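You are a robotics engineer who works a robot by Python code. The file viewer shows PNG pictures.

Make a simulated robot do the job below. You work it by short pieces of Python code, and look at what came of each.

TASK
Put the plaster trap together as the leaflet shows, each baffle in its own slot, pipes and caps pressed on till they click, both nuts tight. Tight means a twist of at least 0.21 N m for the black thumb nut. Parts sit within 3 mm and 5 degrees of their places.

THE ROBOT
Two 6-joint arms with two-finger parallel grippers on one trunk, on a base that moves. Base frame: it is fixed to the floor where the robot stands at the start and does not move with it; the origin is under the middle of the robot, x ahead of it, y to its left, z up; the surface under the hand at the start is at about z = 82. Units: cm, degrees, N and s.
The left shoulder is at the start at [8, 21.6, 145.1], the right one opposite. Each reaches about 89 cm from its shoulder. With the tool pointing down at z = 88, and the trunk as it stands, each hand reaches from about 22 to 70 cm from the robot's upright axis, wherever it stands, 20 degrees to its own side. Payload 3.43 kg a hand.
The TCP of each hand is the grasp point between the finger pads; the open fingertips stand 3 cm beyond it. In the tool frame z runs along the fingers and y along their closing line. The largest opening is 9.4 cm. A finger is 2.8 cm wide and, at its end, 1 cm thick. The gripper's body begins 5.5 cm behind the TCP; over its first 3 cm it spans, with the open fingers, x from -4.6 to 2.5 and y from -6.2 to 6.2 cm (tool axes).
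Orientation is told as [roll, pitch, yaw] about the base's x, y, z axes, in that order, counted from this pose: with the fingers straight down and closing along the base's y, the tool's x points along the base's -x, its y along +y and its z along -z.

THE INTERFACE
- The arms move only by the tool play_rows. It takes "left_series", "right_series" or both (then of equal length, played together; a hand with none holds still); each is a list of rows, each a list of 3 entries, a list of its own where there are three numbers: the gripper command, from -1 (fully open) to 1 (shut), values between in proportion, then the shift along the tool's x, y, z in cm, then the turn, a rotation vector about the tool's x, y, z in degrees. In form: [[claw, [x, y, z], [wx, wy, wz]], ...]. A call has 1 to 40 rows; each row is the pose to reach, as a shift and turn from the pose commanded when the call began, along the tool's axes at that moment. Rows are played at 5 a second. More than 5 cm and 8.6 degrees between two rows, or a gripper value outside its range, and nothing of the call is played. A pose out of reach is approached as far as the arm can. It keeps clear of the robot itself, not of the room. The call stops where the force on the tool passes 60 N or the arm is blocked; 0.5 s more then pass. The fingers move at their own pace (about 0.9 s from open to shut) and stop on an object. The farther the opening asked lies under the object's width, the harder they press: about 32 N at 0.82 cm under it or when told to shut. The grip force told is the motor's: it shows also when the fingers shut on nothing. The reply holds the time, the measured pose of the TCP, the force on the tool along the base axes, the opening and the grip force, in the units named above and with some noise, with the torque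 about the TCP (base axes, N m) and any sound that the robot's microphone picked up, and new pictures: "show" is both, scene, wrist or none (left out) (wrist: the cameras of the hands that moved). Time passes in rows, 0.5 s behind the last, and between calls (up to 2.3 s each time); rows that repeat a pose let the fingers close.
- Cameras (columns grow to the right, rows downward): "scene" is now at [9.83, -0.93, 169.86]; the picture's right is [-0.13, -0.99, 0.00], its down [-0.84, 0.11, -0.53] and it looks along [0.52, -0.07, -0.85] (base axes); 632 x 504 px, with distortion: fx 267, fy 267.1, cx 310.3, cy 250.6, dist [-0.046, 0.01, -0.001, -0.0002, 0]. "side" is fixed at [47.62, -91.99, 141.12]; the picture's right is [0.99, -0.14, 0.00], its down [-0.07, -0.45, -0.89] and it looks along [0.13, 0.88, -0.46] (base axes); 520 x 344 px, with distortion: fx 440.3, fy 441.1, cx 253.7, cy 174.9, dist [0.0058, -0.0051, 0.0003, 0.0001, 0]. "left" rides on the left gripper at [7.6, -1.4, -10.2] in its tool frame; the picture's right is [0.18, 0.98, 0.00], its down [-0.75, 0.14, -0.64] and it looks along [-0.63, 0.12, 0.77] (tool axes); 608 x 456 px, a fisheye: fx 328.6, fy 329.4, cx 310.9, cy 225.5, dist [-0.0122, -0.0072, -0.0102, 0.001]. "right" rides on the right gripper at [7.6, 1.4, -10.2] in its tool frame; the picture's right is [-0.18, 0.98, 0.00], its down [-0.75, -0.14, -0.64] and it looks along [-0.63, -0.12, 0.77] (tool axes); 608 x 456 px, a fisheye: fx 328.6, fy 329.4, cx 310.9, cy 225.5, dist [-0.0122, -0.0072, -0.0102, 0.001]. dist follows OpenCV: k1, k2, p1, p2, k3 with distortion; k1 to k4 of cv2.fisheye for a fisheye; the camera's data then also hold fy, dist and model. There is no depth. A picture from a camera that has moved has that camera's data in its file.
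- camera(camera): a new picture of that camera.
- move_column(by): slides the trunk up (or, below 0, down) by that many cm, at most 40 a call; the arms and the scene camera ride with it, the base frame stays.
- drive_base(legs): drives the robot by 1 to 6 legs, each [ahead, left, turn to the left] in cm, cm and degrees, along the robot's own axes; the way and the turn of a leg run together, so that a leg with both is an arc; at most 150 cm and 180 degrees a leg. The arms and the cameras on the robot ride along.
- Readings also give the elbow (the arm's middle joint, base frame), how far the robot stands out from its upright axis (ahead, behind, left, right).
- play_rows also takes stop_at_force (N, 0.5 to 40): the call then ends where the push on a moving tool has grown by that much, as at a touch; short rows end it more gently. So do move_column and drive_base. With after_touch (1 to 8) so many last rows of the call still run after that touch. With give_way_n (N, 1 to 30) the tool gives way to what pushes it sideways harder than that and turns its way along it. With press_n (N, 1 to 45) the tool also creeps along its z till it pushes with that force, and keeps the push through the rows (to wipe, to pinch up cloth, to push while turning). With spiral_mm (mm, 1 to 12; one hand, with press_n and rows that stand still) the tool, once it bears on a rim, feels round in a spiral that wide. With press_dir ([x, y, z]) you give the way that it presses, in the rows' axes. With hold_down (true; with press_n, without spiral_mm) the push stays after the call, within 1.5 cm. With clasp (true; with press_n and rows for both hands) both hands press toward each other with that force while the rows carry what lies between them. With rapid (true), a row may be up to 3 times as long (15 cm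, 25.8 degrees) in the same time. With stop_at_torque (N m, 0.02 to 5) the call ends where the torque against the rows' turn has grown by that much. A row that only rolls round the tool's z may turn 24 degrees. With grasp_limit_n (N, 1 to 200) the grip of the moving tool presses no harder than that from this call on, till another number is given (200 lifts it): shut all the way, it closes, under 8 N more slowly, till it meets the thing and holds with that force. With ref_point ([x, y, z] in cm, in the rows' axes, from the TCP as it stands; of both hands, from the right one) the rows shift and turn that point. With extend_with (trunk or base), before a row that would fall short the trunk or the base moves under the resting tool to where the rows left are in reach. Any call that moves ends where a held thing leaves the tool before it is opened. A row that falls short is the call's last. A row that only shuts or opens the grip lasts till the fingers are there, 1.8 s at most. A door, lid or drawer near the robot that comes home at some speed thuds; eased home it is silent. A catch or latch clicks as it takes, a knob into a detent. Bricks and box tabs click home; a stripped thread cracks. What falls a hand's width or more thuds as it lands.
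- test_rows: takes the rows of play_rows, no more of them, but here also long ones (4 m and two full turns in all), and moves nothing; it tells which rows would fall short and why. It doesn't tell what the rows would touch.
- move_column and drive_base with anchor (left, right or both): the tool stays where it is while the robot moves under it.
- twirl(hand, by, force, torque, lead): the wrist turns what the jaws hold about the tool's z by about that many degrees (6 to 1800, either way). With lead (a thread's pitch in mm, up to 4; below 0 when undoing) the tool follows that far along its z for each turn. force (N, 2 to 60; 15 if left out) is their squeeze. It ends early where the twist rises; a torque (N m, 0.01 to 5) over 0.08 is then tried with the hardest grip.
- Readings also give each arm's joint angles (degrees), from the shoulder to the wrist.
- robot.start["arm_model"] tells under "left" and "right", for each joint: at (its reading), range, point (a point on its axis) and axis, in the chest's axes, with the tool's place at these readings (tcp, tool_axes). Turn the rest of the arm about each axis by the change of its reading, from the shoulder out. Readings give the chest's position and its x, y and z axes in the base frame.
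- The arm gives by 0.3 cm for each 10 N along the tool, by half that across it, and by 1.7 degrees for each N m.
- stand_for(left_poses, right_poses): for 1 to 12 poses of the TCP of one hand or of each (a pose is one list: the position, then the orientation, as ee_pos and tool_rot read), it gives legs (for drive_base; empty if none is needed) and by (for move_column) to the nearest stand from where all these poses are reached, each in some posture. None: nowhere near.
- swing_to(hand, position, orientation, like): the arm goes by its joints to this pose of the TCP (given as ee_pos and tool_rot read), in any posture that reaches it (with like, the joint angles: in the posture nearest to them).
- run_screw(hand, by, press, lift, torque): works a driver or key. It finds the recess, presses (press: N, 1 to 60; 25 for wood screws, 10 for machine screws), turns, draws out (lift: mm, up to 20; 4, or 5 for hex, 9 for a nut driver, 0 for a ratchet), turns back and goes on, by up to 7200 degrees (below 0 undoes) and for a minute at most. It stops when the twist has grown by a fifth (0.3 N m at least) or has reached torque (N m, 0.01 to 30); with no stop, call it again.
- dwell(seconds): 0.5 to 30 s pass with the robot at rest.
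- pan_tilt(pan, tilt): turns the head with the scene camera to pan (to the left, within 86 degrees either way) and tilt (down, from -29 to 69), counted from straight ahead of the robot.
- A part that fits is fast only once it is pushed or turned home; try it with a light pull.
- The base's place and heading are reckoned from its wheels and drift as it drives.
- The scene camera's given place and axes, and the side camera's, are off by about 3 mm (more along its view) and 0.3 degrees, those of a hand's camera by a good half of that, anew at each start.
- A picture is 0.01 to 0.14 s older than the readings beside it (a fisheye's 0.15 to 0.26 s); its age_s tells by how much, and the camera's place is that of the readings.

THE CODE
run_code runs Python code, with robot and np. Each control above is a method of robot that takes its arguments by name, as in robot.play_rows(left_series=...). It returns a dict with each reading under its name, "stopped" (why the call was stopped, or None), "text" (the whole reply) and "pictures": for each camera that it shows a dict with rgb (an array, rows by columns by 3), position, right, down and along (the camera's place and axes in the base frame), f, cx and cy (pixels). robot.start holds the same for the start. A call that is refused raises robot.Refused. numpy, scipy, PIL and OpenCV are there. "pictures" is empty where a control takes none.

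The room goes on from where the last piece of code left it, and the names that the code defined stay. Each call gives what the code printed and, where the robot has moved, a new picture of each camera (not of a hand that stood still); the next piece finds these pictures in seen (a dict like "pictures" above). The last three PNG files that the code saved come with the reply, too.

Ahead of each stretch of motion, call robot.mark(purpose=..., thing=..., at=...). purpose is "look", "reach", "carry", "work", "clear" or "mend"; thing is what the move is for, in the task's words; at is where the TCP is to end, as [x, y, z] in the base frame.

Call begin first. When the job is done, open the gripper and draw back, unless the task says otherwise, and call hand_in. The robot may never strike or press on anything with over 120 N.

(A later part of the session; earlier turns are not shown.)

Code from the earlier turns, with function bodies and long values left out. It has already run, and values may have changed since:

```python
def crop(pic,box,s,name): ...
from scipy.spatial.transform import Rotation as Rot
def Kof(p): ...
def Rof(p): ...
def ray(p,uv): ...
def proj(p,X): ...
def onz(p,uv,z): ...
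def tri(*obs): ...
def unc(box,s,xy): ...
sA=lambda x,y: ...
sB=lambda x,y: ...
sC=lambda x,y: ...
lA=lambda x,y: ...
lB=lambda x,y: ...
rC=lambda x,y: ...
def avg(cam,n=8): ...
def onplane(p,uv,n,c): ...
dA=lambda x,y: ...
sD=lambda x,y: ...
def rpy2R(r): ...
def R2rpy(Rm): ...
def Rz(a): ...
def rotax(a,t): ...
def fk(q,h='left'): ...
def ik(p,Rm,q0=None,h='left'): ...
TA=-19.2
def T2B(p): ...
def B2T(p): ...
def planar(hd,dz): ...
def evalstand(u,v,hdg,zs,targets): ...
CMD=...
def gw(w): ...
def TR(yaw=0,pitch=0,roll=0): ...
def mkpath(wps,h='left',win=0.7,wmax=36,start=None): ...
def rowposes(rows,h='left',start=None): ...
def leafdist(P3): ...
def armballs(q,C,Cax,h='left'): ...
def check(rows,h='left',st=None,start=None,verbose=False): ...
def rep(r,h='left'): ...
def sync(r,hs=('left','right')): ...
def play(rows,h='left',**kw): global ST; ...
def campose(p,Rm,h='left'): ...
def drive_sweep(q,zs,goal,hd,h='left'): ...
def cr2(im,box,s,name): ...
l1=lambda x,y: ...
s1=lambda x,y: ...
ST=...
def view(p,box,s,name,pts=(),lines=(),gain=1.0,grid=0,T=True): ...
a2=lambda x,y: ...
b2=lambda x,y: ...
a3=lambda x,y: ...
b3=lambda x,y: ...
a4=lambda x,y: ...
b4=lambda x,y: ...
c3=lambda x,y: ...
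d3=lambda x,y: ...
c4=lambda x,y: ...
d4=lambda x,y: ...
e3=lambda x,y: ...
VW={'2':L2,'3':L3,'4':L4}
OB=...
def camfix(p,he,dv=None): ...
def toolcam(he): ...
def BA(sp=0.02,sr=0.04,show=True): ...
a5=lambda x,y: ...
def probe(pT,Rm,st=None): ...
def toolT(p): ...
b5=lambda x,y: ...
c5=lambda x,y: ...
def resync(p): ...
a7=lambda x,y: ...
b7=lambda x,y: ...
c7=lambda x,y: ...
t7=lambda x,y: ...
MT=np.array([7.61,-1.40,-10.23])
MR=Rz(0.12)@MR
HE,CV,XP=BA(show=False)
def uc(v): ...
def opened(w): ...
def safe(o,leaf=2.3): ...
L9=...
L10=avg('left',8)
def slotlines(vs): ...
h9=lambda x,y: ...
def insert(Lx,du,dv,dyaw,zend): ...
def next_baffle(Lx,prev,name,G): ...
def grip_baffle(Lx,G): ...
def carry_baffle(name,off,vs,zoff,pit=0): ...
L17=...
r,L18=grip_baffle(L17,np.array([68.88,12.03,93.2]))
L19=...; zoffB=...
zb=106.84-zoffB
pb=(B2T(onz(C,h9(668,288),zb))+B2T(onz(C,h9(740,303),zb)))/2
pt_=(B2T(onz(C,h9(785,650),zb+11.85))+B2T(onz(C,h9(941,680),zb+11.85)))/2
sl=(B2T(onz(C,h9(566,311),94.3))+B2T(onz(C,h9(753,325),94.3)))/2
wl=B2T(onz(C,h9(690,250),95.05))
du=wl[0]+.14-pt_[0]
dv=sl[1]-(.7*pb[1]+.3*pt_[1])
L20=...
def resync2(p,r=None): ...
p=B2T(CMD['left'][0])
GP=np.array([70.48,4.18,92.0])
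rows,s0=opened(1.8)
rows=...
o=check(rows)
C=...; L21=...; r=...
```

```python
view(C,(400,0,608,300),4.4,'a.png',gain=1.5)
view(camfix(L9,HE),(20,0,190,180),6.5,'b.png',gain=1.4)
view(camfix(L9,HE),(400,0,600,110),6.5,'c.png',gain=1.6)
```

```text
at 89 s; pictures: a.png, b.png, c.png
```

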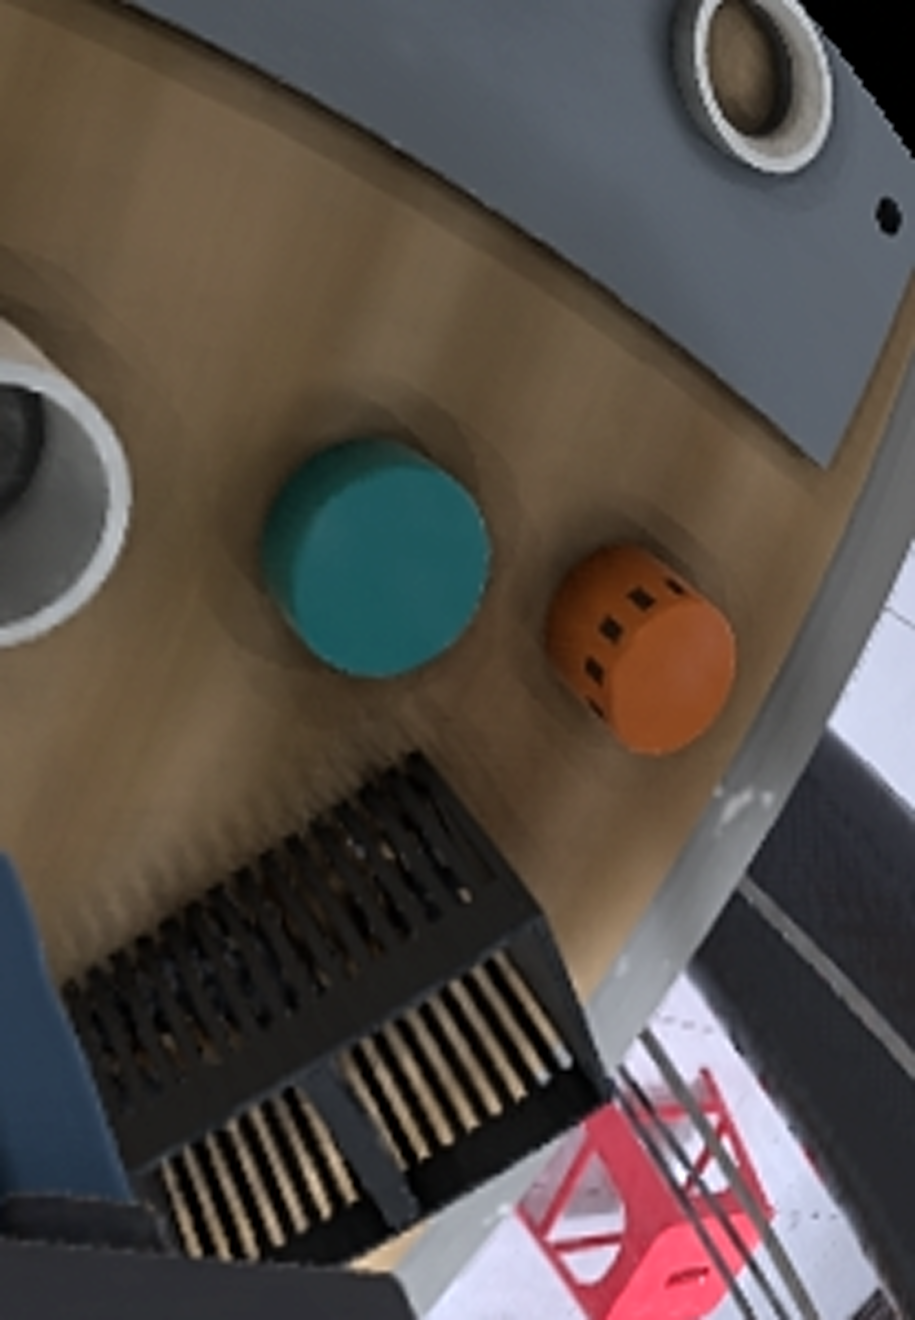

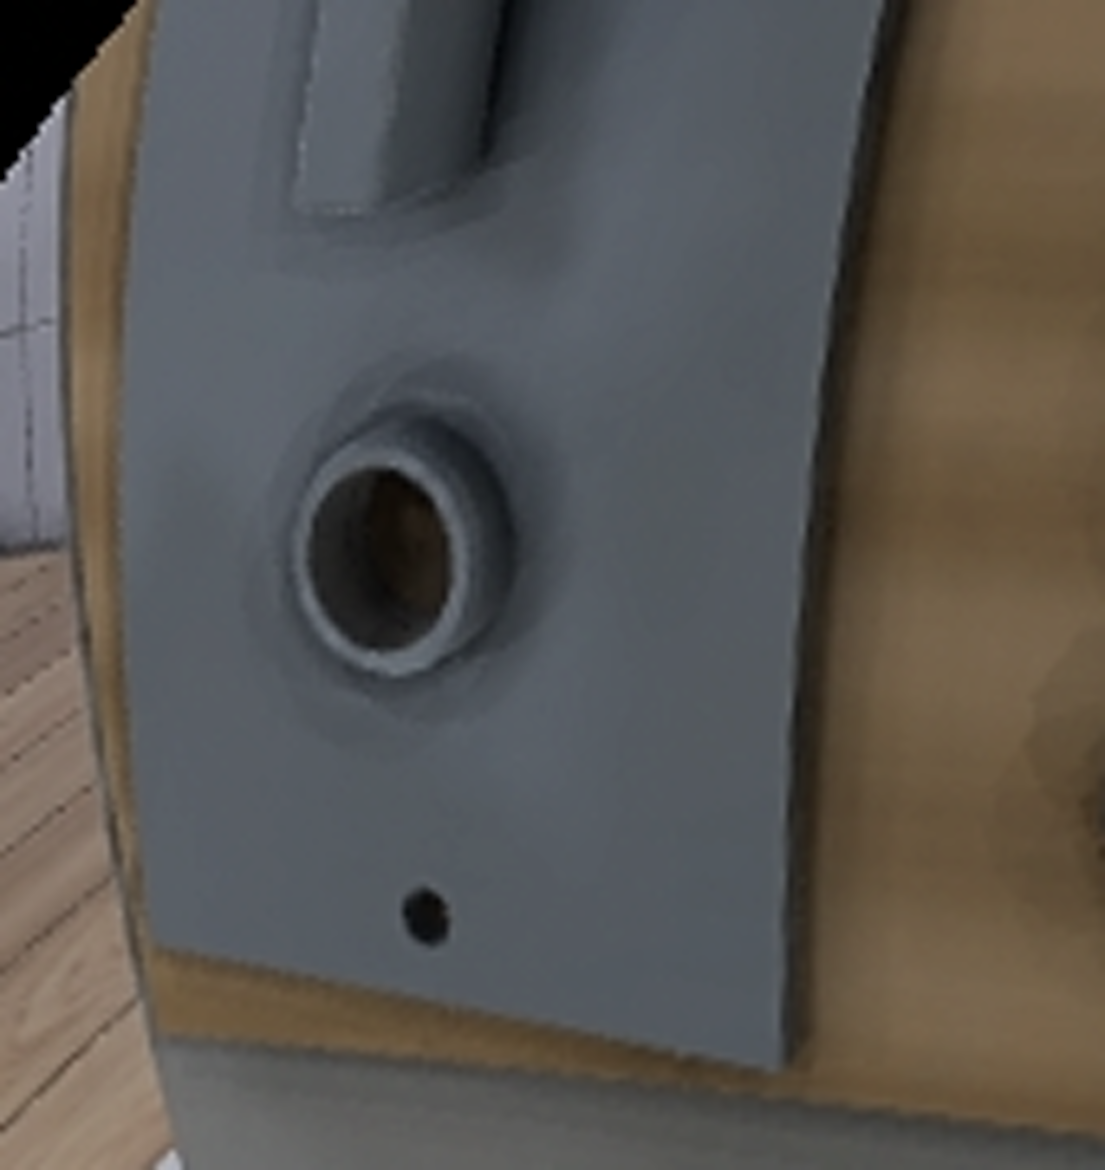

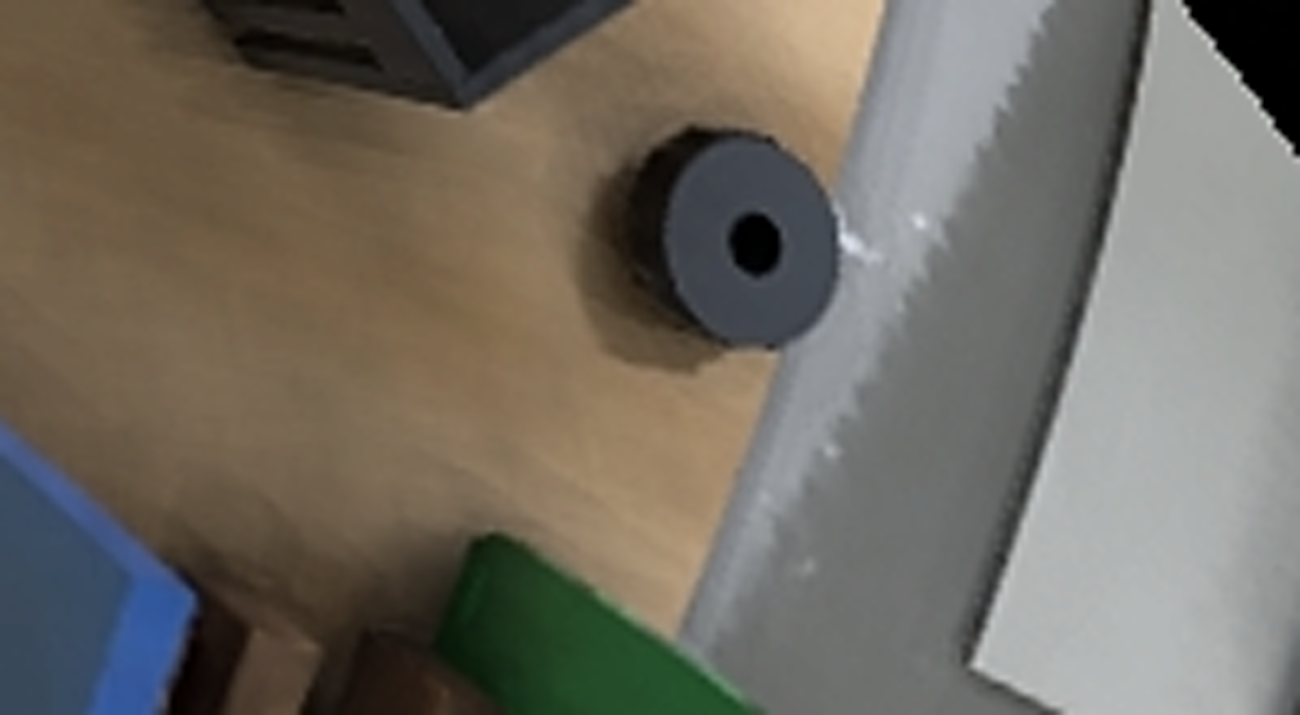

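```python
a21=lambda x,y:unc((180,0),4.4,(x,y)); b21=lambda x,y:unc((400,0),4.4,(x,y))
b9=lambda x,y:unc((20,0),6.5,(x,y)); c9=lambda x,y:unc((400,0),6.5,(x,y)); b19=lambda x,y:unc((160,10),8,(x,y)); b20=lambda x,y:unc((200,50),9,(x,y))
VW.update({'9':L9,'19':L19,'21':L21,'20':L20,'17':L17,'10':L10})
def refine_blob(p,uv,rad=4,dark=True):
    g=p['rgb'].astype(float).mean(2);x,y=uv
    for _ in range(4):
        xs,ys=np.meshgrid(np.arange(int(round(x))-rad,int(round(x))+rad+1),np.arange(int(round(y))-rad,int(round(y))+rad+1))
        ok=(xs>=0)&(ys>=0)&(xs<608)&(ys<456)&((xs-x)**2+(ys-y)**2<=rad*rad+1);xs,ys=xs[ok],ys[ok];w=g[ys,xs]*(-1 if dark else 1)
        w=np.clip(w-(np.percentile(w,20)*.65+w.max()*.35),0,None);x,y=(w*xs).sum()/w.sum(),(w*ys).sum()/w.sum()
    return (float(x),float(y))
OB['pipe'].update({'21':a21(561,676),'9':a4(402,776)})
OB['nutR']={'21':a21(556,193),'9':a4(247,556),'4':d4(734,611),'5':c5(419,572),'17':refine_blob(L17,(159,109),5),'10':refine_blob(L10,(189,151),6)}
OB['nutL']={'9':c9(755,244),'17':refine_blob(L17,(471,6),6),'10':refine_blob(L10,(553,47),7)}
OB['cup']={'21':a21(947,505),'9':a4(384,284),'4':d4(765,262)}
OB['lidhole'].update({'9':b9(426,917),'17':refine_blob(L17,(57,128),5),'10':refine_blob(L10,(60,165),6)})
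OB['lidcorner']['9']=b9(783,1071);OB['collar']['9']=b9(381,558)
OB['spot1'].update({'21':a21(103,446),'17':refine_blob(L17,(229,178),4,False)})
OB['sR'].update({'19':b19(221,737)})
OB['sock'].update({'19':b19(930,478),'20':b20(498,592)})
OB['blkR2']['19']=b19(139,468);OB['blk']['19']=b19(130,862)
OB['n4a']['19']=h9(566,311)
OB['bN']['9']=a4(1212,397);OB['yN']['9']=a4(792,288)
HE,CV,XP=BA(sp=.07,sr=.07,show=True)
C=CV['21']
for n,uv,z in (('teal',b21(391,568),84.4),('org',b21(672,675),85.5),('lidhole2',b21(888,216),83.3),('INring',b21(764,76),84.2),('lidcorner2',b21(823,469),83.3),('bask1',b21(541,912),88),('bask2',b21(616,1090),88)):
    print(n,B2T(onz(C,uv,z)))
```

```text
he [ 0.16  0.01 -0.21 -0.09  0.05 -0.11] sd [0.07 0.03 0.11 0.08 0.1  0.09] fing [1.35 3.05 0.1 ] cost 80.7 n 190
[[ 0.07  0.06 -0.04  0.   -0.01  0.02]
 [-0.02 -0.01  0.04 -0.11 -0.02 -0.03]
 [ 0.05  0.    0.03  0.11 -0.03 -0.01]
 [ 0.   -0.09 -0.02  0.03 -0.   -0.01]
 [ 0.03  0.03 -0.06  0.01 -0.03  0.1 ]
 [-0.01 -0.07 -0.01 -0.01  0.04 -0.  ]
 [-0.1  -0.04  0.11 -0.04  0.04 -0.03]
 [ 0.03  0.05 -0.01  0.01 -0.01 -0.02]
 [-0.02 -0.03  0.   -0.01  0.01 -0.01]
 [-0.01  0.07  0.01  0.03  0.01  0.04]
 [-0.04  0.01 -0.04  0.    0.02 -0.04]]
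bF [74.87 12.16 94.38] [0.06 0.06 0.14] [0.6, 0.5, 0.1]
rF [74.84 16.65 94.38] [0.06 0.05 0.13] [0.4, 0.4, 0.1]
gF [74.83 21.19 94.44] [0.07 0.09 0.21] [0.0, 0.0]
yF [74.95  7.65 94.33] [0.06 0.07 0.14] [0.1, 0.1, 0.1]
yN [63.14  7.61 94.33] [0.06 0.04 0.13] [0.3, 0.4, 0.3, 0.8]
bN [63.11 12.1  94.35] [0.06 0.04 0.13] [0.5, 0.4, 0.1, 0.2]
sR [81.45 27.84 96.31] [0.07 0.06 0.13] [0.3, 0.0, 0.2, 0.2]
sL [81.1  57.99 96.51] [0.12 0.1  0.15] [0.4, 0.2, 0.1]
blk [83.38 26.44 94.92] [0.07 0.06 0.14] [0.3, 0.1, 0.1, 0.2]
rib4a [87.32 35.7  94.13] [0.09 0.06 0.14] [0.3, 0.5, 0.4]
rib4b [87.33 37.01 94.16] [0.09 0.06 0.14] [0.1, 0.4, 0.2]
corner [88.05 29.38 94.82] [0.09 0.07 0.14] [0.0, 0.4, 0.5]
lidhole [ 74.58 -13.52  83.35] [0.07 0.17 0.21] [0.1, 0.1, 0.0, 0.1, 0.2, 0.1, 0.2]
lidcorner [76.6  -7.11 83.44] [0.07 0.12 0.19] [0.1, 0.3, 0.2, 0.3, 0.1]
collar [ 68.47 -12.94  84.29] [0.08 0.24 0.28] [0.5, 0.5, 0.2]
pipe [70.62  4.13 92.48] [0.05 0.05 0.13] [0.2, 0.3, 0.3, 0.1, 0.1, 0.2]
spot1 [79.25  6.06 81.76] [0.06 0.05 0.16] [0.2, 0.0, 0.1, 0.3, 0.1, 0.4]
spot2 [69.13 45.21 81.87] [0.1  0.1  0.17] [0.3, 0.2, 0.1]
spot3 [69.37 39.79 81.93] [0.09 0.08 0.16] [0.0, 0.2, 0.1]
spot4 [67.53 46.62 81.94] [0.1  0.11 0.17] [0.3, 0.3, 0.2]
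spot5 [71.7  45.12 81.87] [0.1  0.1  0.17] [0.1, 0.2, 0.1]
spot6 [70.79 37.25 81.91] [0.09 0.08 0.16] [0.1, 0.1, 0.1]
spot7 [90.81 67.19 81.97] [0.2  0.15 0.22] [0.1, 0.0, 0.1]
plateR [73.9  26.39 82.54] [0.08 0.06 0.18] [0.2, 0.1]
plateL [73.52 59.26 82.76] [0.11 0.11 0.17] [0.1, 0.1, 0.0]
blkLa [83.01 56.58 93.63] [0.11 0.09 0.14] [0.4, 0.2, 0.1, 0.2]
blkLb [79.15 56.59 93.62] [0.11 0.09 0.15] [0.4, 0.5, 0.0]
ledge [85.93 55.74 88.18] [0.14 0.1  0.16] [0.1, 0.5, 0.9, 1.1]
rib1a [87.17 46.84 94.29] [0.5  0.31 0.23] [0.0, 0.0]
rib1b [87.23 48.18 94.28] [0.53 0.34 0.24] [0.3, 0.3]
rib2b [87.16 44.4  94.27] [0.13 0.07 0.14] [0.2, 0.6, 0.4]
n4a [75.97 35.63 94.26] [0.07 0.05 0.12] [0.1, 0.4, 0.5, 0.8, 0.9]
n4b [75.98 37.02 94.2 ] [0.07 0.05 0.12] [0.6, 0.2, 0.3, 0.5]
n3a [75.93 39.35 94.26] [0.07 0.05 0.12] [0.2, 0.3, 0.4, 0.1]
n3b [75.93 40.7  94.2 ] [0.07 0.05 0.12] [0.3, 0.1, 0.3, 0.4]
n2a [75.89 43.03 94.34] [0.08 0.06 0.13] [0.2, 0.8, 0.5]
n2b [75.87 44.34 94.31] [0.08 0.06 0.13] [0.6, 0.5, 0.2]
n1b [75.87 48.01 94.29] [0.13 0.12 0.17] [0.0, 0.1]
cornerFL [87.56 56.53 94.93] [0.15 0.1  0.16] [1.1, 1.5, 1.3]
cornerNL [74.48 56.46 95.08] [0.1  0.1  0.16] [0.1, 0.1]
blkR2 [79.48 26.39 94.85] [0.07 0.06 0.14] [0.4, 0.2, 0.6]
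blkL2 [79.09 59.37 95.03] [0.12 0.12 0.18] [0.0, 0.0]
sock [81.33 32.89 84.48] [0.08 0.05 0.14] [0.3, 0.8, 0.9, 1.0, 0.4, 0.1]
nutR [71.6  -0.29 84.12] [0.06 0.06 0.16] [0.2, 0.1, 0.7, 0.2, 0.1, 0.3]
nutL [57.86 22.39 84.47] [0.08 0.18 0.29] [0.1, 0.1, 0.2]
cup [65.21  2.47 87.85] [0.06 0.05 0.15] [0.4, 0.5, 0.3]
fing res [ 0.3   0.39  0.19 -0.1  -0.16  0.41 -0.01 -0.62]
teal [55.58  2.35 84.4 ]
org [48.22  1.91 85.5 ]
lidhole2 [ 44.7 -10.7  83.3]
INring [ 50.72 -11.12  84.2 ]
lidcorner2 [43.96 -3.97 83.3 ]
bask1 [50.89  6.96 88.  ]
bask2 [45.05 10.98 88.  ]
at 89 s; pictures: none, as the robot has not moved
```

```python
def toolC(c):
    # true tool pose from a corrected camera
    tc=toolcam(HE);Rt=Rof(c)@Rof(tc).T;return B2T(c['position']-Rt@tc['position']),Rt
def rel(d): return T2B(B2T(CMD['left'][0])+np.array(d,float))
a,Rt=toolC(CV['21']);print(a,B2T(CMD['left'][0]))
d=np.r_[XP['pipe'][:2],92.0]-a
rows=mkpath([(rel((d[0],d[1],-1.2)),None,None,6),(rel(d),None,gw(3.8),6)],win=.5)
rows+= [[1.0]+rows[-1][1:]]
r=play(rows,stop_at_force=10);L22=avg('left',10);print(toolT(L22))
C=camfix(L22,HE)
view(C,(230,40,400,290),5,'a.png',[XP['pipe']],gain=1.4)
```

```text
[70.56  4.09 97.33] [70.48  4.18 97.2 ]
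t 92.8 stopped: None | T [70.61  4.03 91.98] rot [ 0.3 -0.2 90.5] F(T) [-0.25  0.12  0.1 ] M [-0.04  0.02  0.02] w 2.7 gf 31.8 chest z 150.44
   > left joints allow a turn about the tool's z of: [290.0, -50.0]
   meas-cmd [ 0.07 -0.2   0.11] [0.29 0.22 0.1 ]
(array([70.71,  4.04, 91.9 ]), array([ 0.41, -0.23, 90.35]))
at 93 s; pictures: scene, left, side, a.png
```

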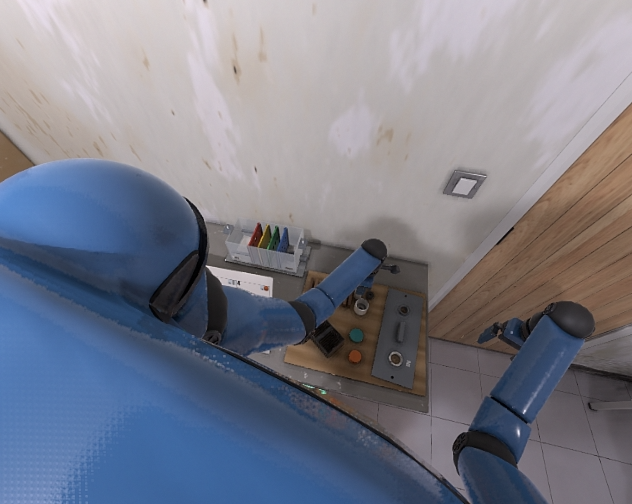

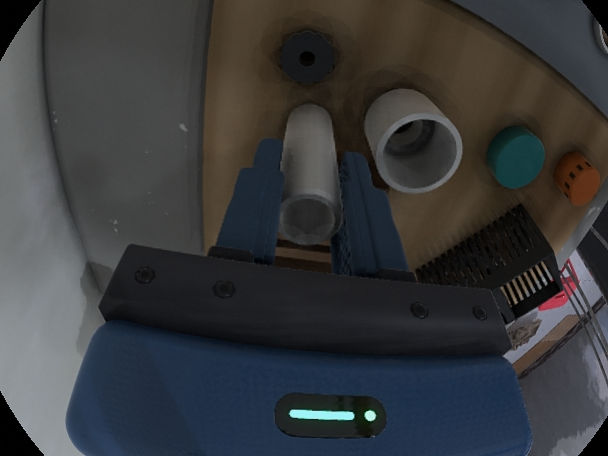

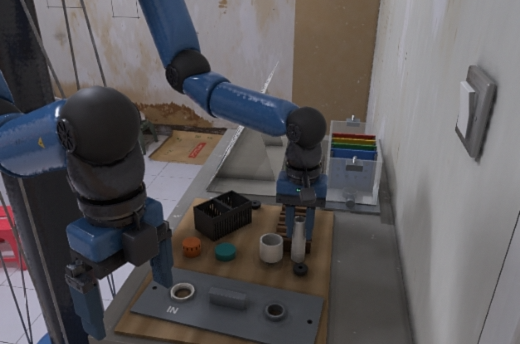

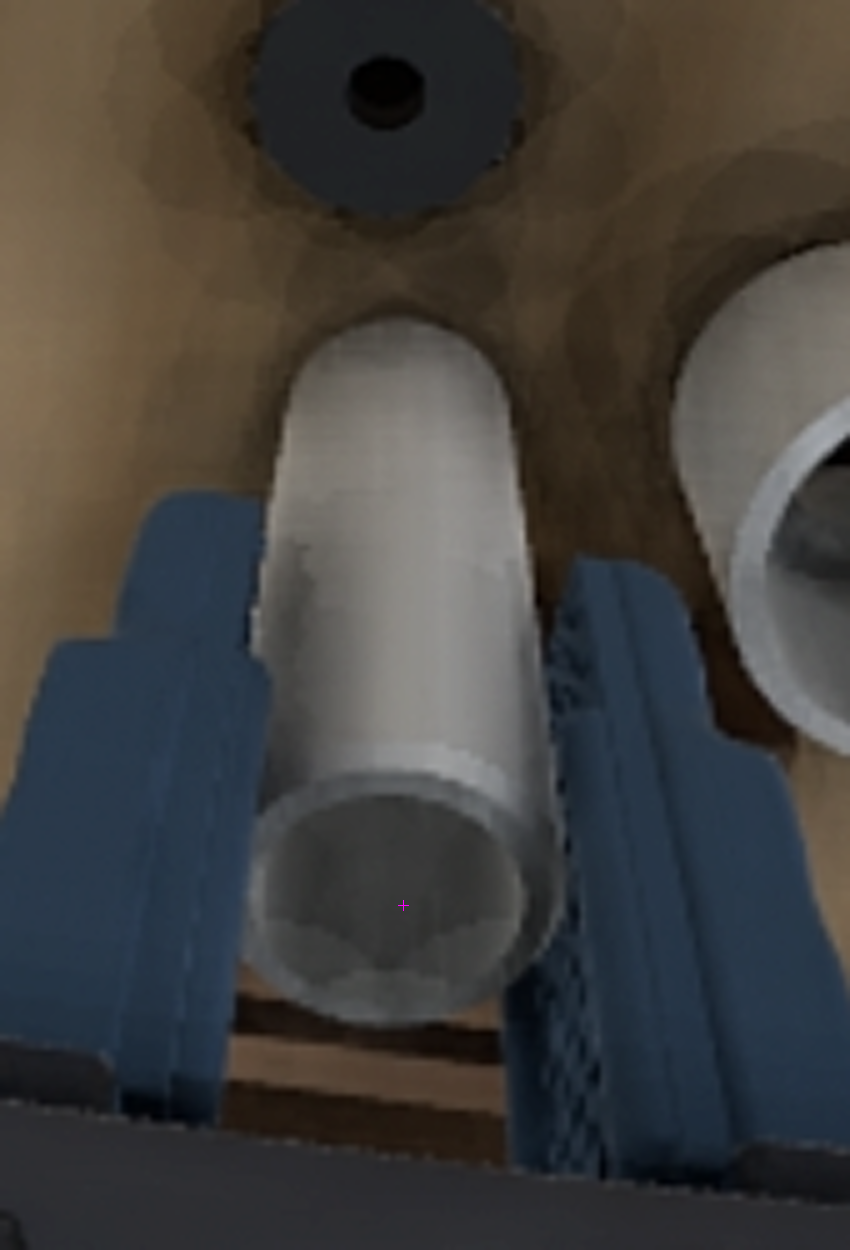

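```python
def circle(c,r,n=33): return [(c[0]+r*np.cos(t),c[1]+r*np.sin(t),c[2]) for t in np.linspace(0,2*np.pi,n)]
SK=XP['sock'].copy()
robot.mark(purpose='carry',thing='standpipe',at=[float(x) for x in T2B((SK[0],SK[1],92.4))])
p=B2T(CMD['left'][0]);R1=CMD['left'][1];print(p,R2rpy(R1))
H=np.array([SK[0]-.05,SK[1]+.03,95.0])
rows=mkpath([(T2B(p+[0,0,4]),None,None,10),(T2B((79,12,107)),TR(90.3),None,18),(T2B((81,24,107.9)),None,None,18),(T2B((H[0],H[1]-.6,107.7)),None,None,14),(T2B((H[0],H[1],104.5)),TR(90.3,0,-.1),None,8),(T2B(H),None,None,9)])
o=check(rows);print(np.array([B2T(p) for p,_ in rowposes(rows)])[8:])
if safe(o):
    r=play(rows);L23=avg('left',12);print(toolT(L23));D23=avg('side',8)
    C=camfix(L23,HE)
    view(C,(230,20,400,200),7,'a.png',lines=[circle(SK,1.75)],gain=1.3)
    crop(D23,(300,120,400,230),9,'b.png')
```

```text
[70.55  4.22 91.87] [ 0.   0.  71.2]
24 rows; q min [  -6.   18.   63.   -0. -112.   85.] max [ 30.  27.  85.   0. -88. 121.] ikerr 0.00 leaflet 3.3 wall 3.9
[[ 79.34  14.51 107.08]
 [ 79.99  17.91 107.44]
 [ 80.55  21.37 107.69]
 [ 80.94  24.57 107.83]
 [ 81.11  27.43 107.82]
 [ 81.2   30.09 107.7 ]
 [ 81.26  31.95 107.12]
 [ 81.28  32.65 105.86]
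 [ 81.28  32.86 104.28]
 [ 81.28  32.92 102.57]
 [ 81.28  32.92 100.8 ]
 [ 81.28  32.92  99.03]
 [ 81.28  32.92  97.27]
 [ 81.28  32.92  95.76]
 [ 81.28  32.92  95.08]
 [ 81.28  32.92  95.  ]]
t 97.8 stopped: None | T [81.24 32.91 95.  ] rot [ 0.2 -0.1 90.4] F(T) [0.51 0.07 0.4 ] M [-0.01 -0.    0.01] w 2.69 gf 32.4 chest z 150.44
   > left joints allow a turn about the tool's z of: [250.0, -80.0]
   meas-cmd [-0.04 -0.02  0.  ] [0.19 0.25 0.1 ]
(array([81.49, 32.91, 94.94]), array([ 0.17, -0.09, 90.35]))
at 98 s; pictures: scene, left, side, a.png, b.png
```

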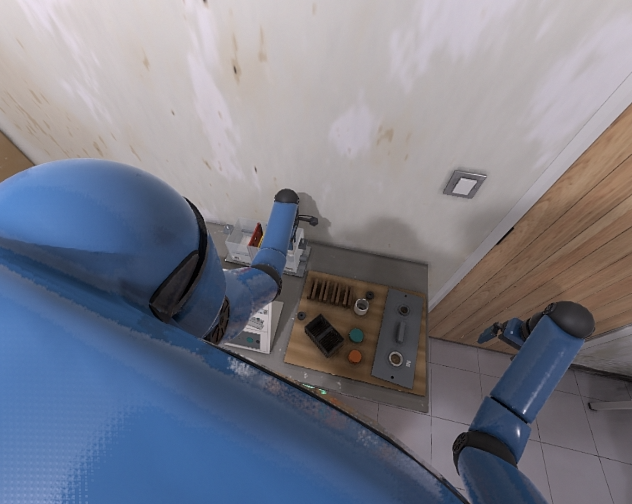

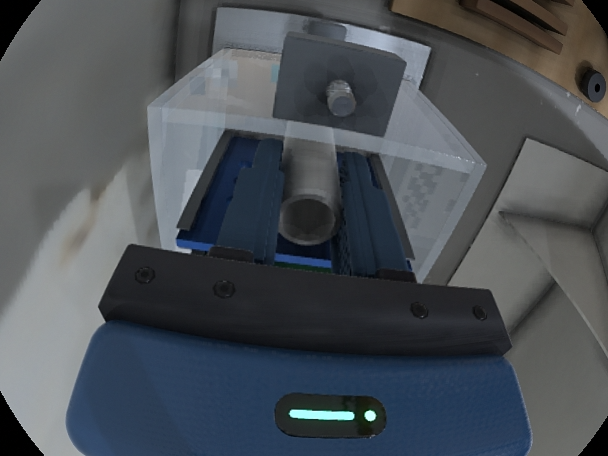

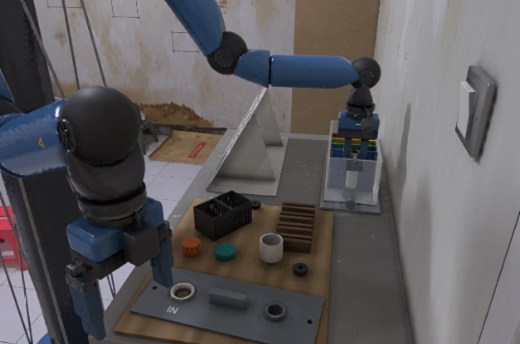

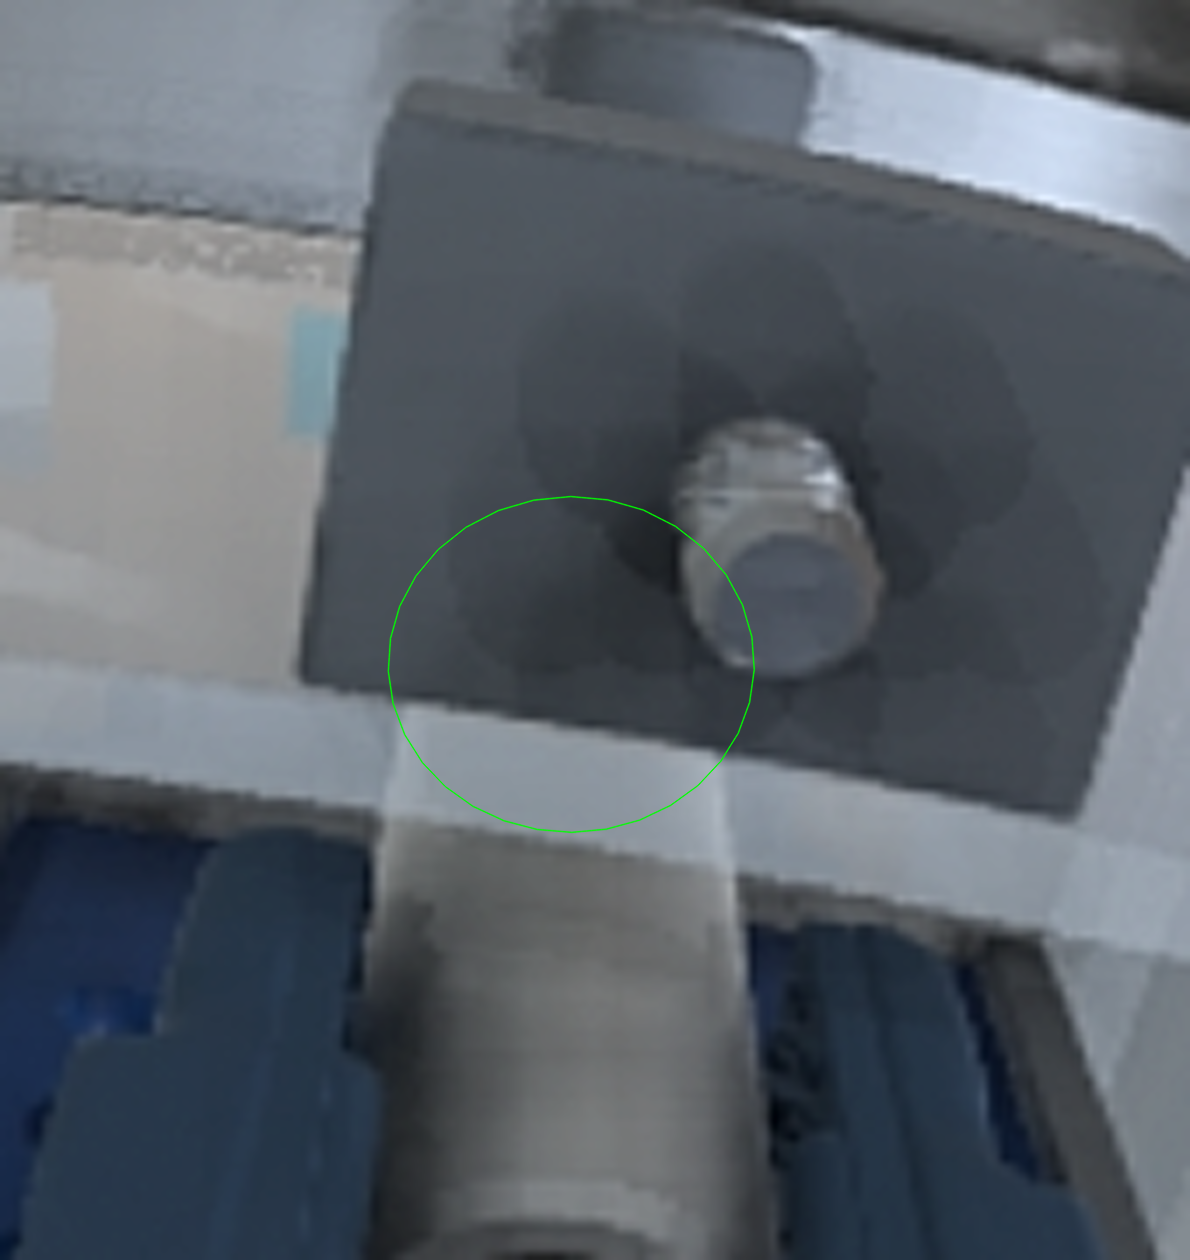

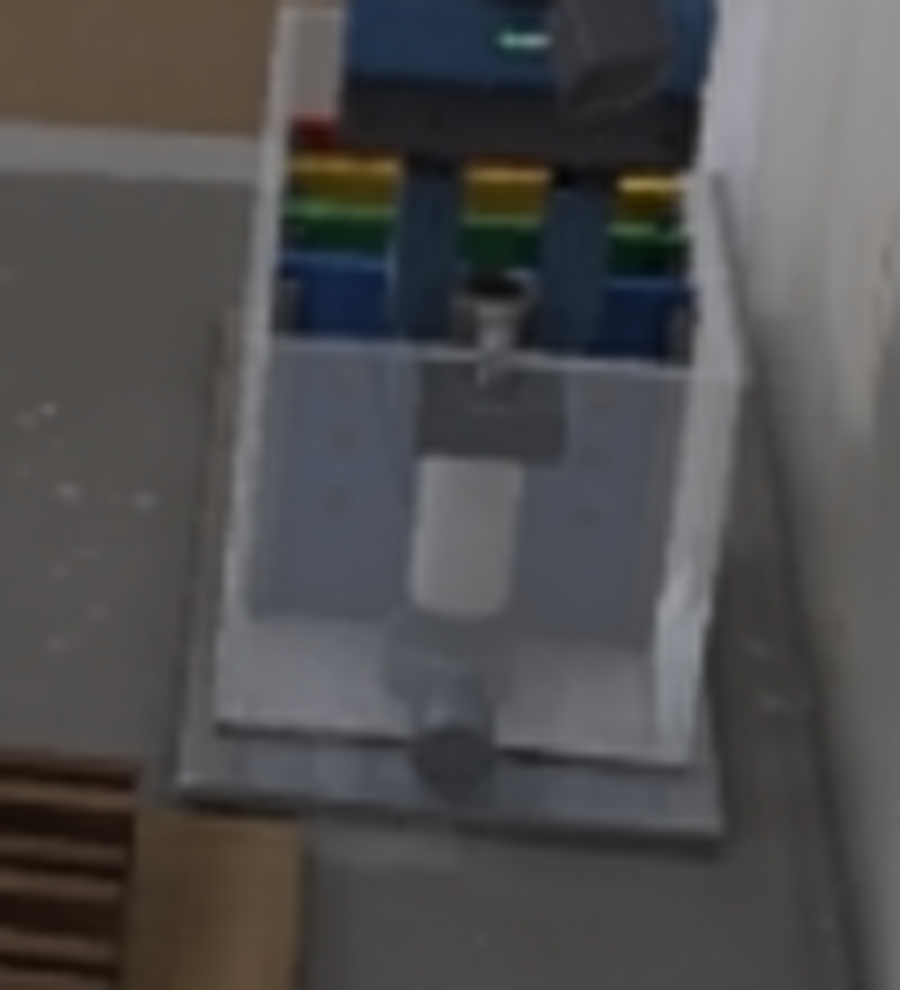

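```python
view(C,(130,0,330,130),7,'a.png',[XP['blk'],XP['corner'],XP['sR']],gain=1.3)
view(C,(330,0,608,200),5,'b.png',[XP['blkR2'],XP['sR'],XP['plateR'],XP['nutL']],gain=1.3)
```

```text
at 98 s; pictures: a.png, b.png
```

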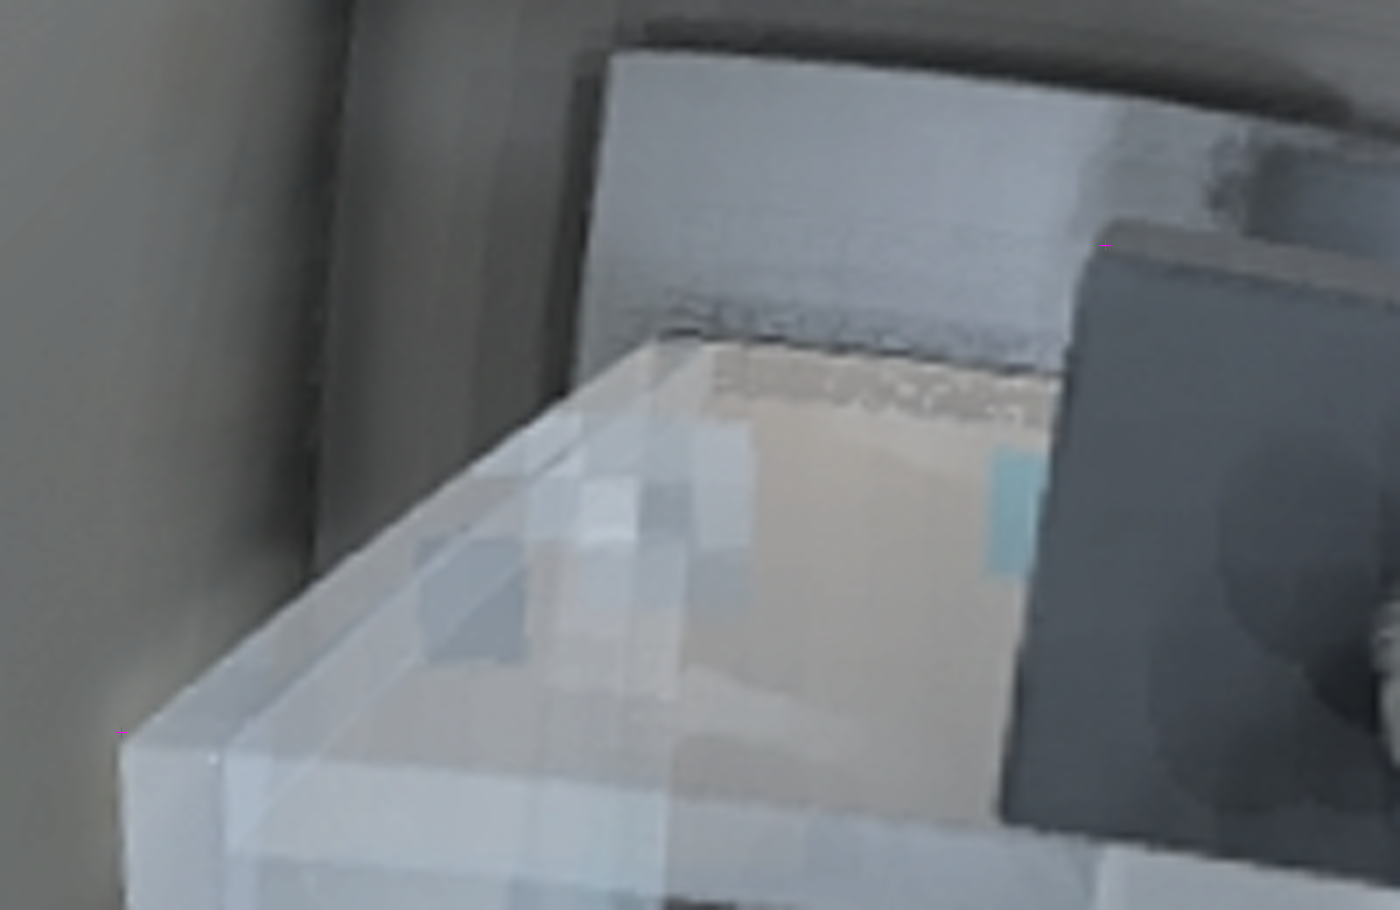

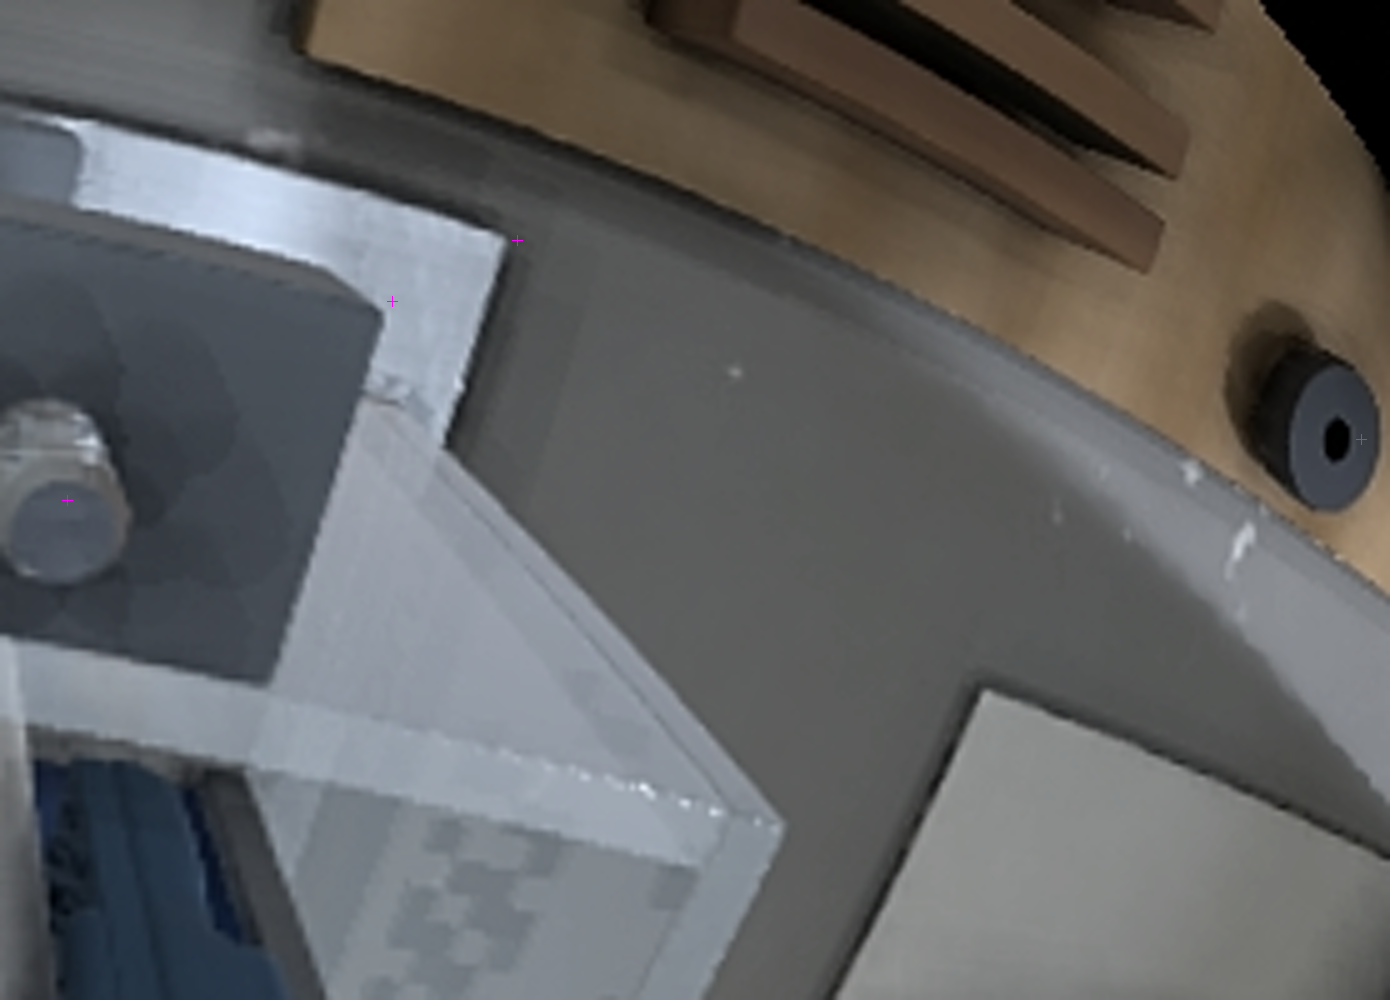

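```python
a23=lambda x,y:unc((130,0),7,(x,y)); b23=lambda x,y:unc((330,0),5,(x,y)); c23=lambda x,y:unc((230,20),7,(x,y))
VW['23']=L23
for k,uv in dict(corner=a23(120,744),blk=a23(1088,256),blkR2=b23(384,317),plateR=b23(507,235),nutL=b23(1337,439),sR=c23(792,606)).items(): OB[k]['23']=uv
OB['cornerNR']={'7':a7(223,92),'23':b23(784,824)}
VW['22']=L22
p22=lambda x,y:unc((230,40),5,(x,y))
OB['nutR']['22']=p22(386,94);OB['spot1']['22']=refine_blob(L22,(183,127),4,False)
HE,CV,XP=BA(sp=.07,sr=.07,show=False)
for k in ('sock','sR','sL','corner','cornerNR','cornerNL','cornerFL','blk','blkR2','nutL','nutR','pipe'): print(k,XP[k],[round(float(np.linalg.norm(proj(CV[v],T2B(XP[k]))-uv)),1) for v,uv in OB[k].items()])
a,Rt=toolC(CV['23']);print('tool',a,R2rpy(Rt)-[0,0,TA],'cmd',B2T(CMD['left'][0]))
a2_,Rt2=toolC(CV['22']);print('tool at grip',a2_,R2rpy(Rt2)-[0,0,TA],'pipe top seen',B2T(onz(CV['22'],p22(392,897),XP['pipe'][2])))
```

```text
he [ 0.23  0.04 -0.22 -0.04 -0.1  -0.05] sd [0.05 0.03 0.11 0.07 0.09 0.08] fing [1.39 3.02 0.09] cost 90.9 n 207
[[ 0.08  0.09 -0.04  0.03 -0.03  0.01]
 [-0.    0.03  0.03 -0.13 -0.01 -0.01]
 [ 0.06  0.01  0.03  0.1  -0.03  0.  ]
 [ 0.02 -0.09 -0.03  0.03 -0.   -0.  ]
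 [ 0.04  0.03 -0.08  0.01 -0.03  0.1 ]
 [-0.01 -0.08 -0.03 -0.01  0.03  0.  ]
 [-0.09 -0.03  0.09 -0.04  0.04 -0.03]
 [ 0.03  0.04  0.    0.   -0.01 -0.02]
 [-0.   -0.04  0.01 -0.01 -0.   -0.  ]
 [ 0.    0.09  0.03  0.04  0.01  0.01]
 [-0.03 -0.02 -0.1  -0.03  0.02 -0.02]
 [-0.06 -0.02  0.08  0.05  0.03 -0.01]
 [-0.02 -0.01  0.   -0.    0.    0.  ]]
sock [81.33 32.9  84.52] [0.4, 0.8, 0.9, 1.1, 0.4, 0.1]
sR [81.36 27.92 96.48] [0.5, 1.0, 0.3, 0.4, 0.3]
sL [81.1  57.99 96.52] [0.4, 0.2, 0.1]
corner [88.01 29.38 94.87] [0.1, 0.6, 0.4, 0.1]
cornerNR [74.77 29.26 94.89] [0.4, 0.2]
cornerNL [74.48 56.46 95.07] [0.1, 0.1]
cornerFL [87.56 56.52 94.96] [1.1, 1.5, 1.3]
blk [83.37 26.44 94.93] [0.1, 0.4, 0.2, 0.3, 0.1]
blkR2 [79.43 26.43 94.94] [0.6, 0.2, 0.6, 0.1]
nutL [57.83 22.65 84.03] [0.1, 0.2, 0.3, 0.2]
nutR [71.6  -0.31 84.14] [0.2, 0.1, 0.7, 0.2, 0.2, 0.3, 0.1]
pipe [70.61  4.12 92.48] [0.1, 0.4, 0.3, 0.1, 0.1, 0.2]
tool [81.43 32.87 95.02] [ 0.21 -0.12 90.35] cmd [81.28 32.92 95.  ]
tool at grip [70.7   4.02 91.9 ] [ 0.41 -0.23 90.35] pipe top seen [70.7   4.04 92.48]
at 98 s; pictures: none, as the robot has not moved
```

```python
rows=mkpath([(rel((-.08,0,-.5)),None,None,2.5),(rel((-.08,0,-3.0)),None,None,2)],win=.3)
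r=play(rows,stop_at_force=6);L24=avg('left',4);print(toolT(L24))
```

```text
t 100.5 stopped: stopped in row 9 (left hand): the force on the tool changed by as much as was asked; the commanded pose now lies on the row's line, as far along as the tool got | T [81.29 32.71 92.25] rot [ 0.1  0.  90.4] F(T) [ 1.22 -1.69  1.6 ] M [-0.11  0.   -0.02] w 2.69 gf 32.1 chest z 150.34
   > left joints allow a turn about the tool's z of: [250.0, -80.0]
   > heard: snap
   > stopped in row 9 (left hand): the force on the tool changed by as much as was asked; the commanded pose now lies on the row's line, as far along as the tool got
   meas-cmd [0. 0. 0.] [0. 0. 0.]
(array([81.23, 32.84, 92.36]), array([ 0.02,  0.01, 90.46]))
at 100 s; pictures: scene, left, side
```

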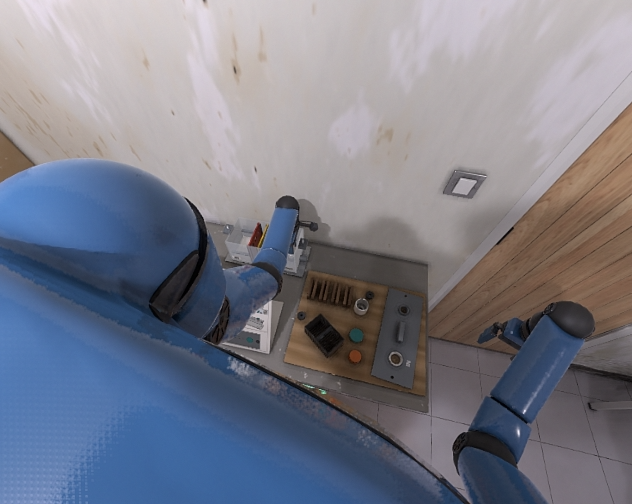

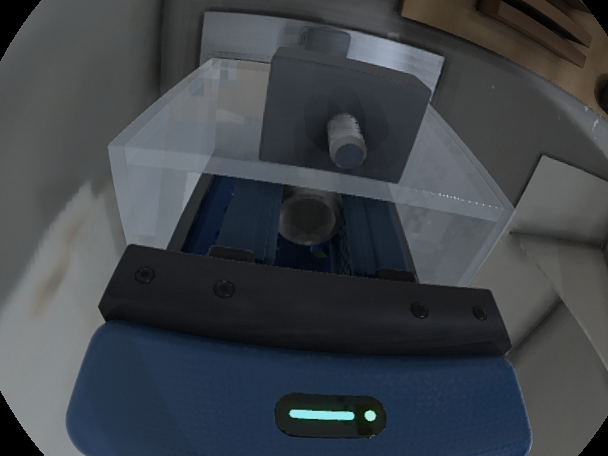

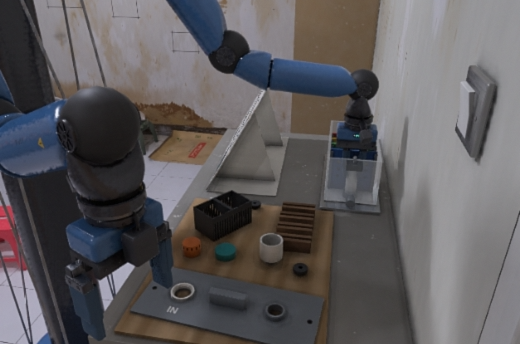

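```python
resync2(L24)
robot.mark(purpose='work',thing='standpipe',at=[float(x) for x in CMD['left'][0]])
def pull(d=0.2):
    g=CMD['left'][2]
    return play([[g,[0,0,-d/2],[0,0,0]],[g,[0,0,-d],[0,0,0]],[g,[0,0,-d],[0,0,0]],[g,[0,0,-d],[0,0,0]]])
r=pull(0.2)
```

```text
t 101.3 stopped: None | T [81.29 32.72 92.25] rot [ 0.1  0.  90.4] F(T) [ 0.29 -2.65 -2.9 ] M [-0.    0.01  0.04] w 2.69 gf 31.9 chest z 150.44
   > left joints allow a turn about the tool's z of: [250.0, -80.0]
   meas-cmd [ 0.03 -0.05 -0.25] [ 0.02  0.04 -0.03]
at 101 s; pictures: scene, side
```

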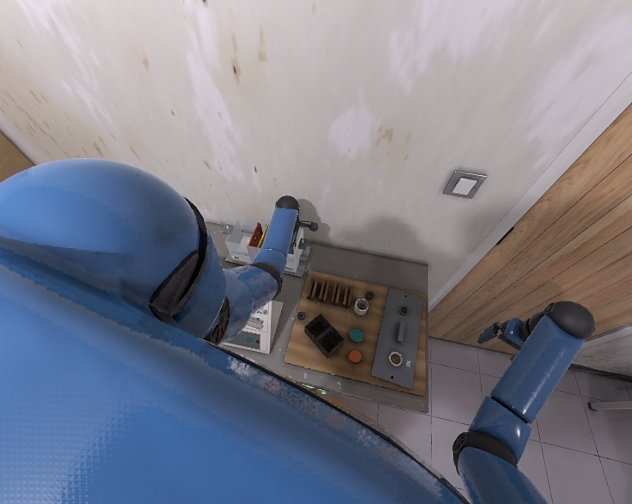

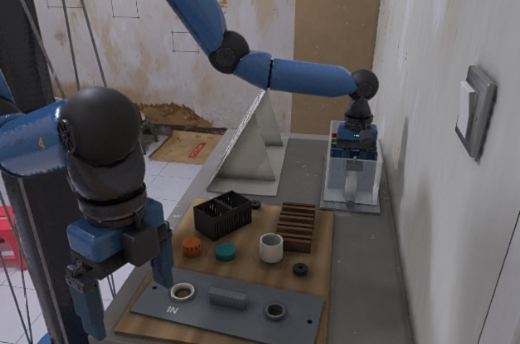

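```python
p=B2T(CMD['left'][0])
robot.mark(purpose='clear',thing='standpipe',at=[float(x) for x in T2B((p[0],p[1],101))])
GO=np.array([48.15,1.95,86.2])
rows,s0=opened(3.8)
rows+=mkpath([(T2B((p[0],p[1],101)),None,None,12),(T2B((72,19,101.5)),TR(90.3),gw(4.6),22),(T2B((53,5,96)),None,gw(5.0),22),(T2B(GO+[0,0,4.5]),TR(90.3),None,14)],start=s0,wmax=40)
o=check(rows);print(np.array([B2T(p) for p,_ in rowposes(rows)])[8:])
if safe(o):
    robot.mark(purpose='reach',thing='orange cap',at=[float(x) for x in T2B(GO)])
    r=play(rows);L25=avg('left',12);print(toolT(L25))
    C=camfix(L25,HE)
    view(C,(150,0,480,290),4.2,'a.png',lines=[circle((48.15,1.95,85.5),1.65)],gain=1.5)
```

```text
21 rows; q min [ -31.   -7.   57.   -0. -108.   85.] max [ 30.  27. 107.   0. -84. 146.] ikerr 0.00 leaflet 2.8 wall 3.9
[[ 75.46  24.15 101.31]
 [ 73.03  20.77 101.33]
 [ 70.22  17.85 100.91]
 [ 67.05  15.35 100.07]
 [ 63.79  12.95  99.12]
 [ 60.53  10.55  98.18]
 [ 57.28   8.15  97.23]
 [ 54.25   5.95  96.17]
 [ 51.94   4.35  94.7 ]
 [ 50.2    3.24  92.94]
 [ 48.83   2.38  91.44]
 [ 48.22   1.99  90.78]
 [ 48.15   1.95  90.7 ]]
t 107.0 stopped: None | T [47.96  1.98 90.54] rot [-0.2  0.1 90.5] F(T) [ 0.   0.  -0.1] M [ 0.01 -0.01  0.02] w 4.91 gf 0.1 chest z 150.33
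   > left joints allow a turn about the tool's z of: [310.0, -20.0]
   meas-cmd [-0.19  0.03 -0.16] [-0.16 -0.16  0.2 ]
(array([48.09,  1.98, 90.63]), array([-0.16,  0.12, 90.55]))
at 107 s; pictures: scene, left, side, a.png
```

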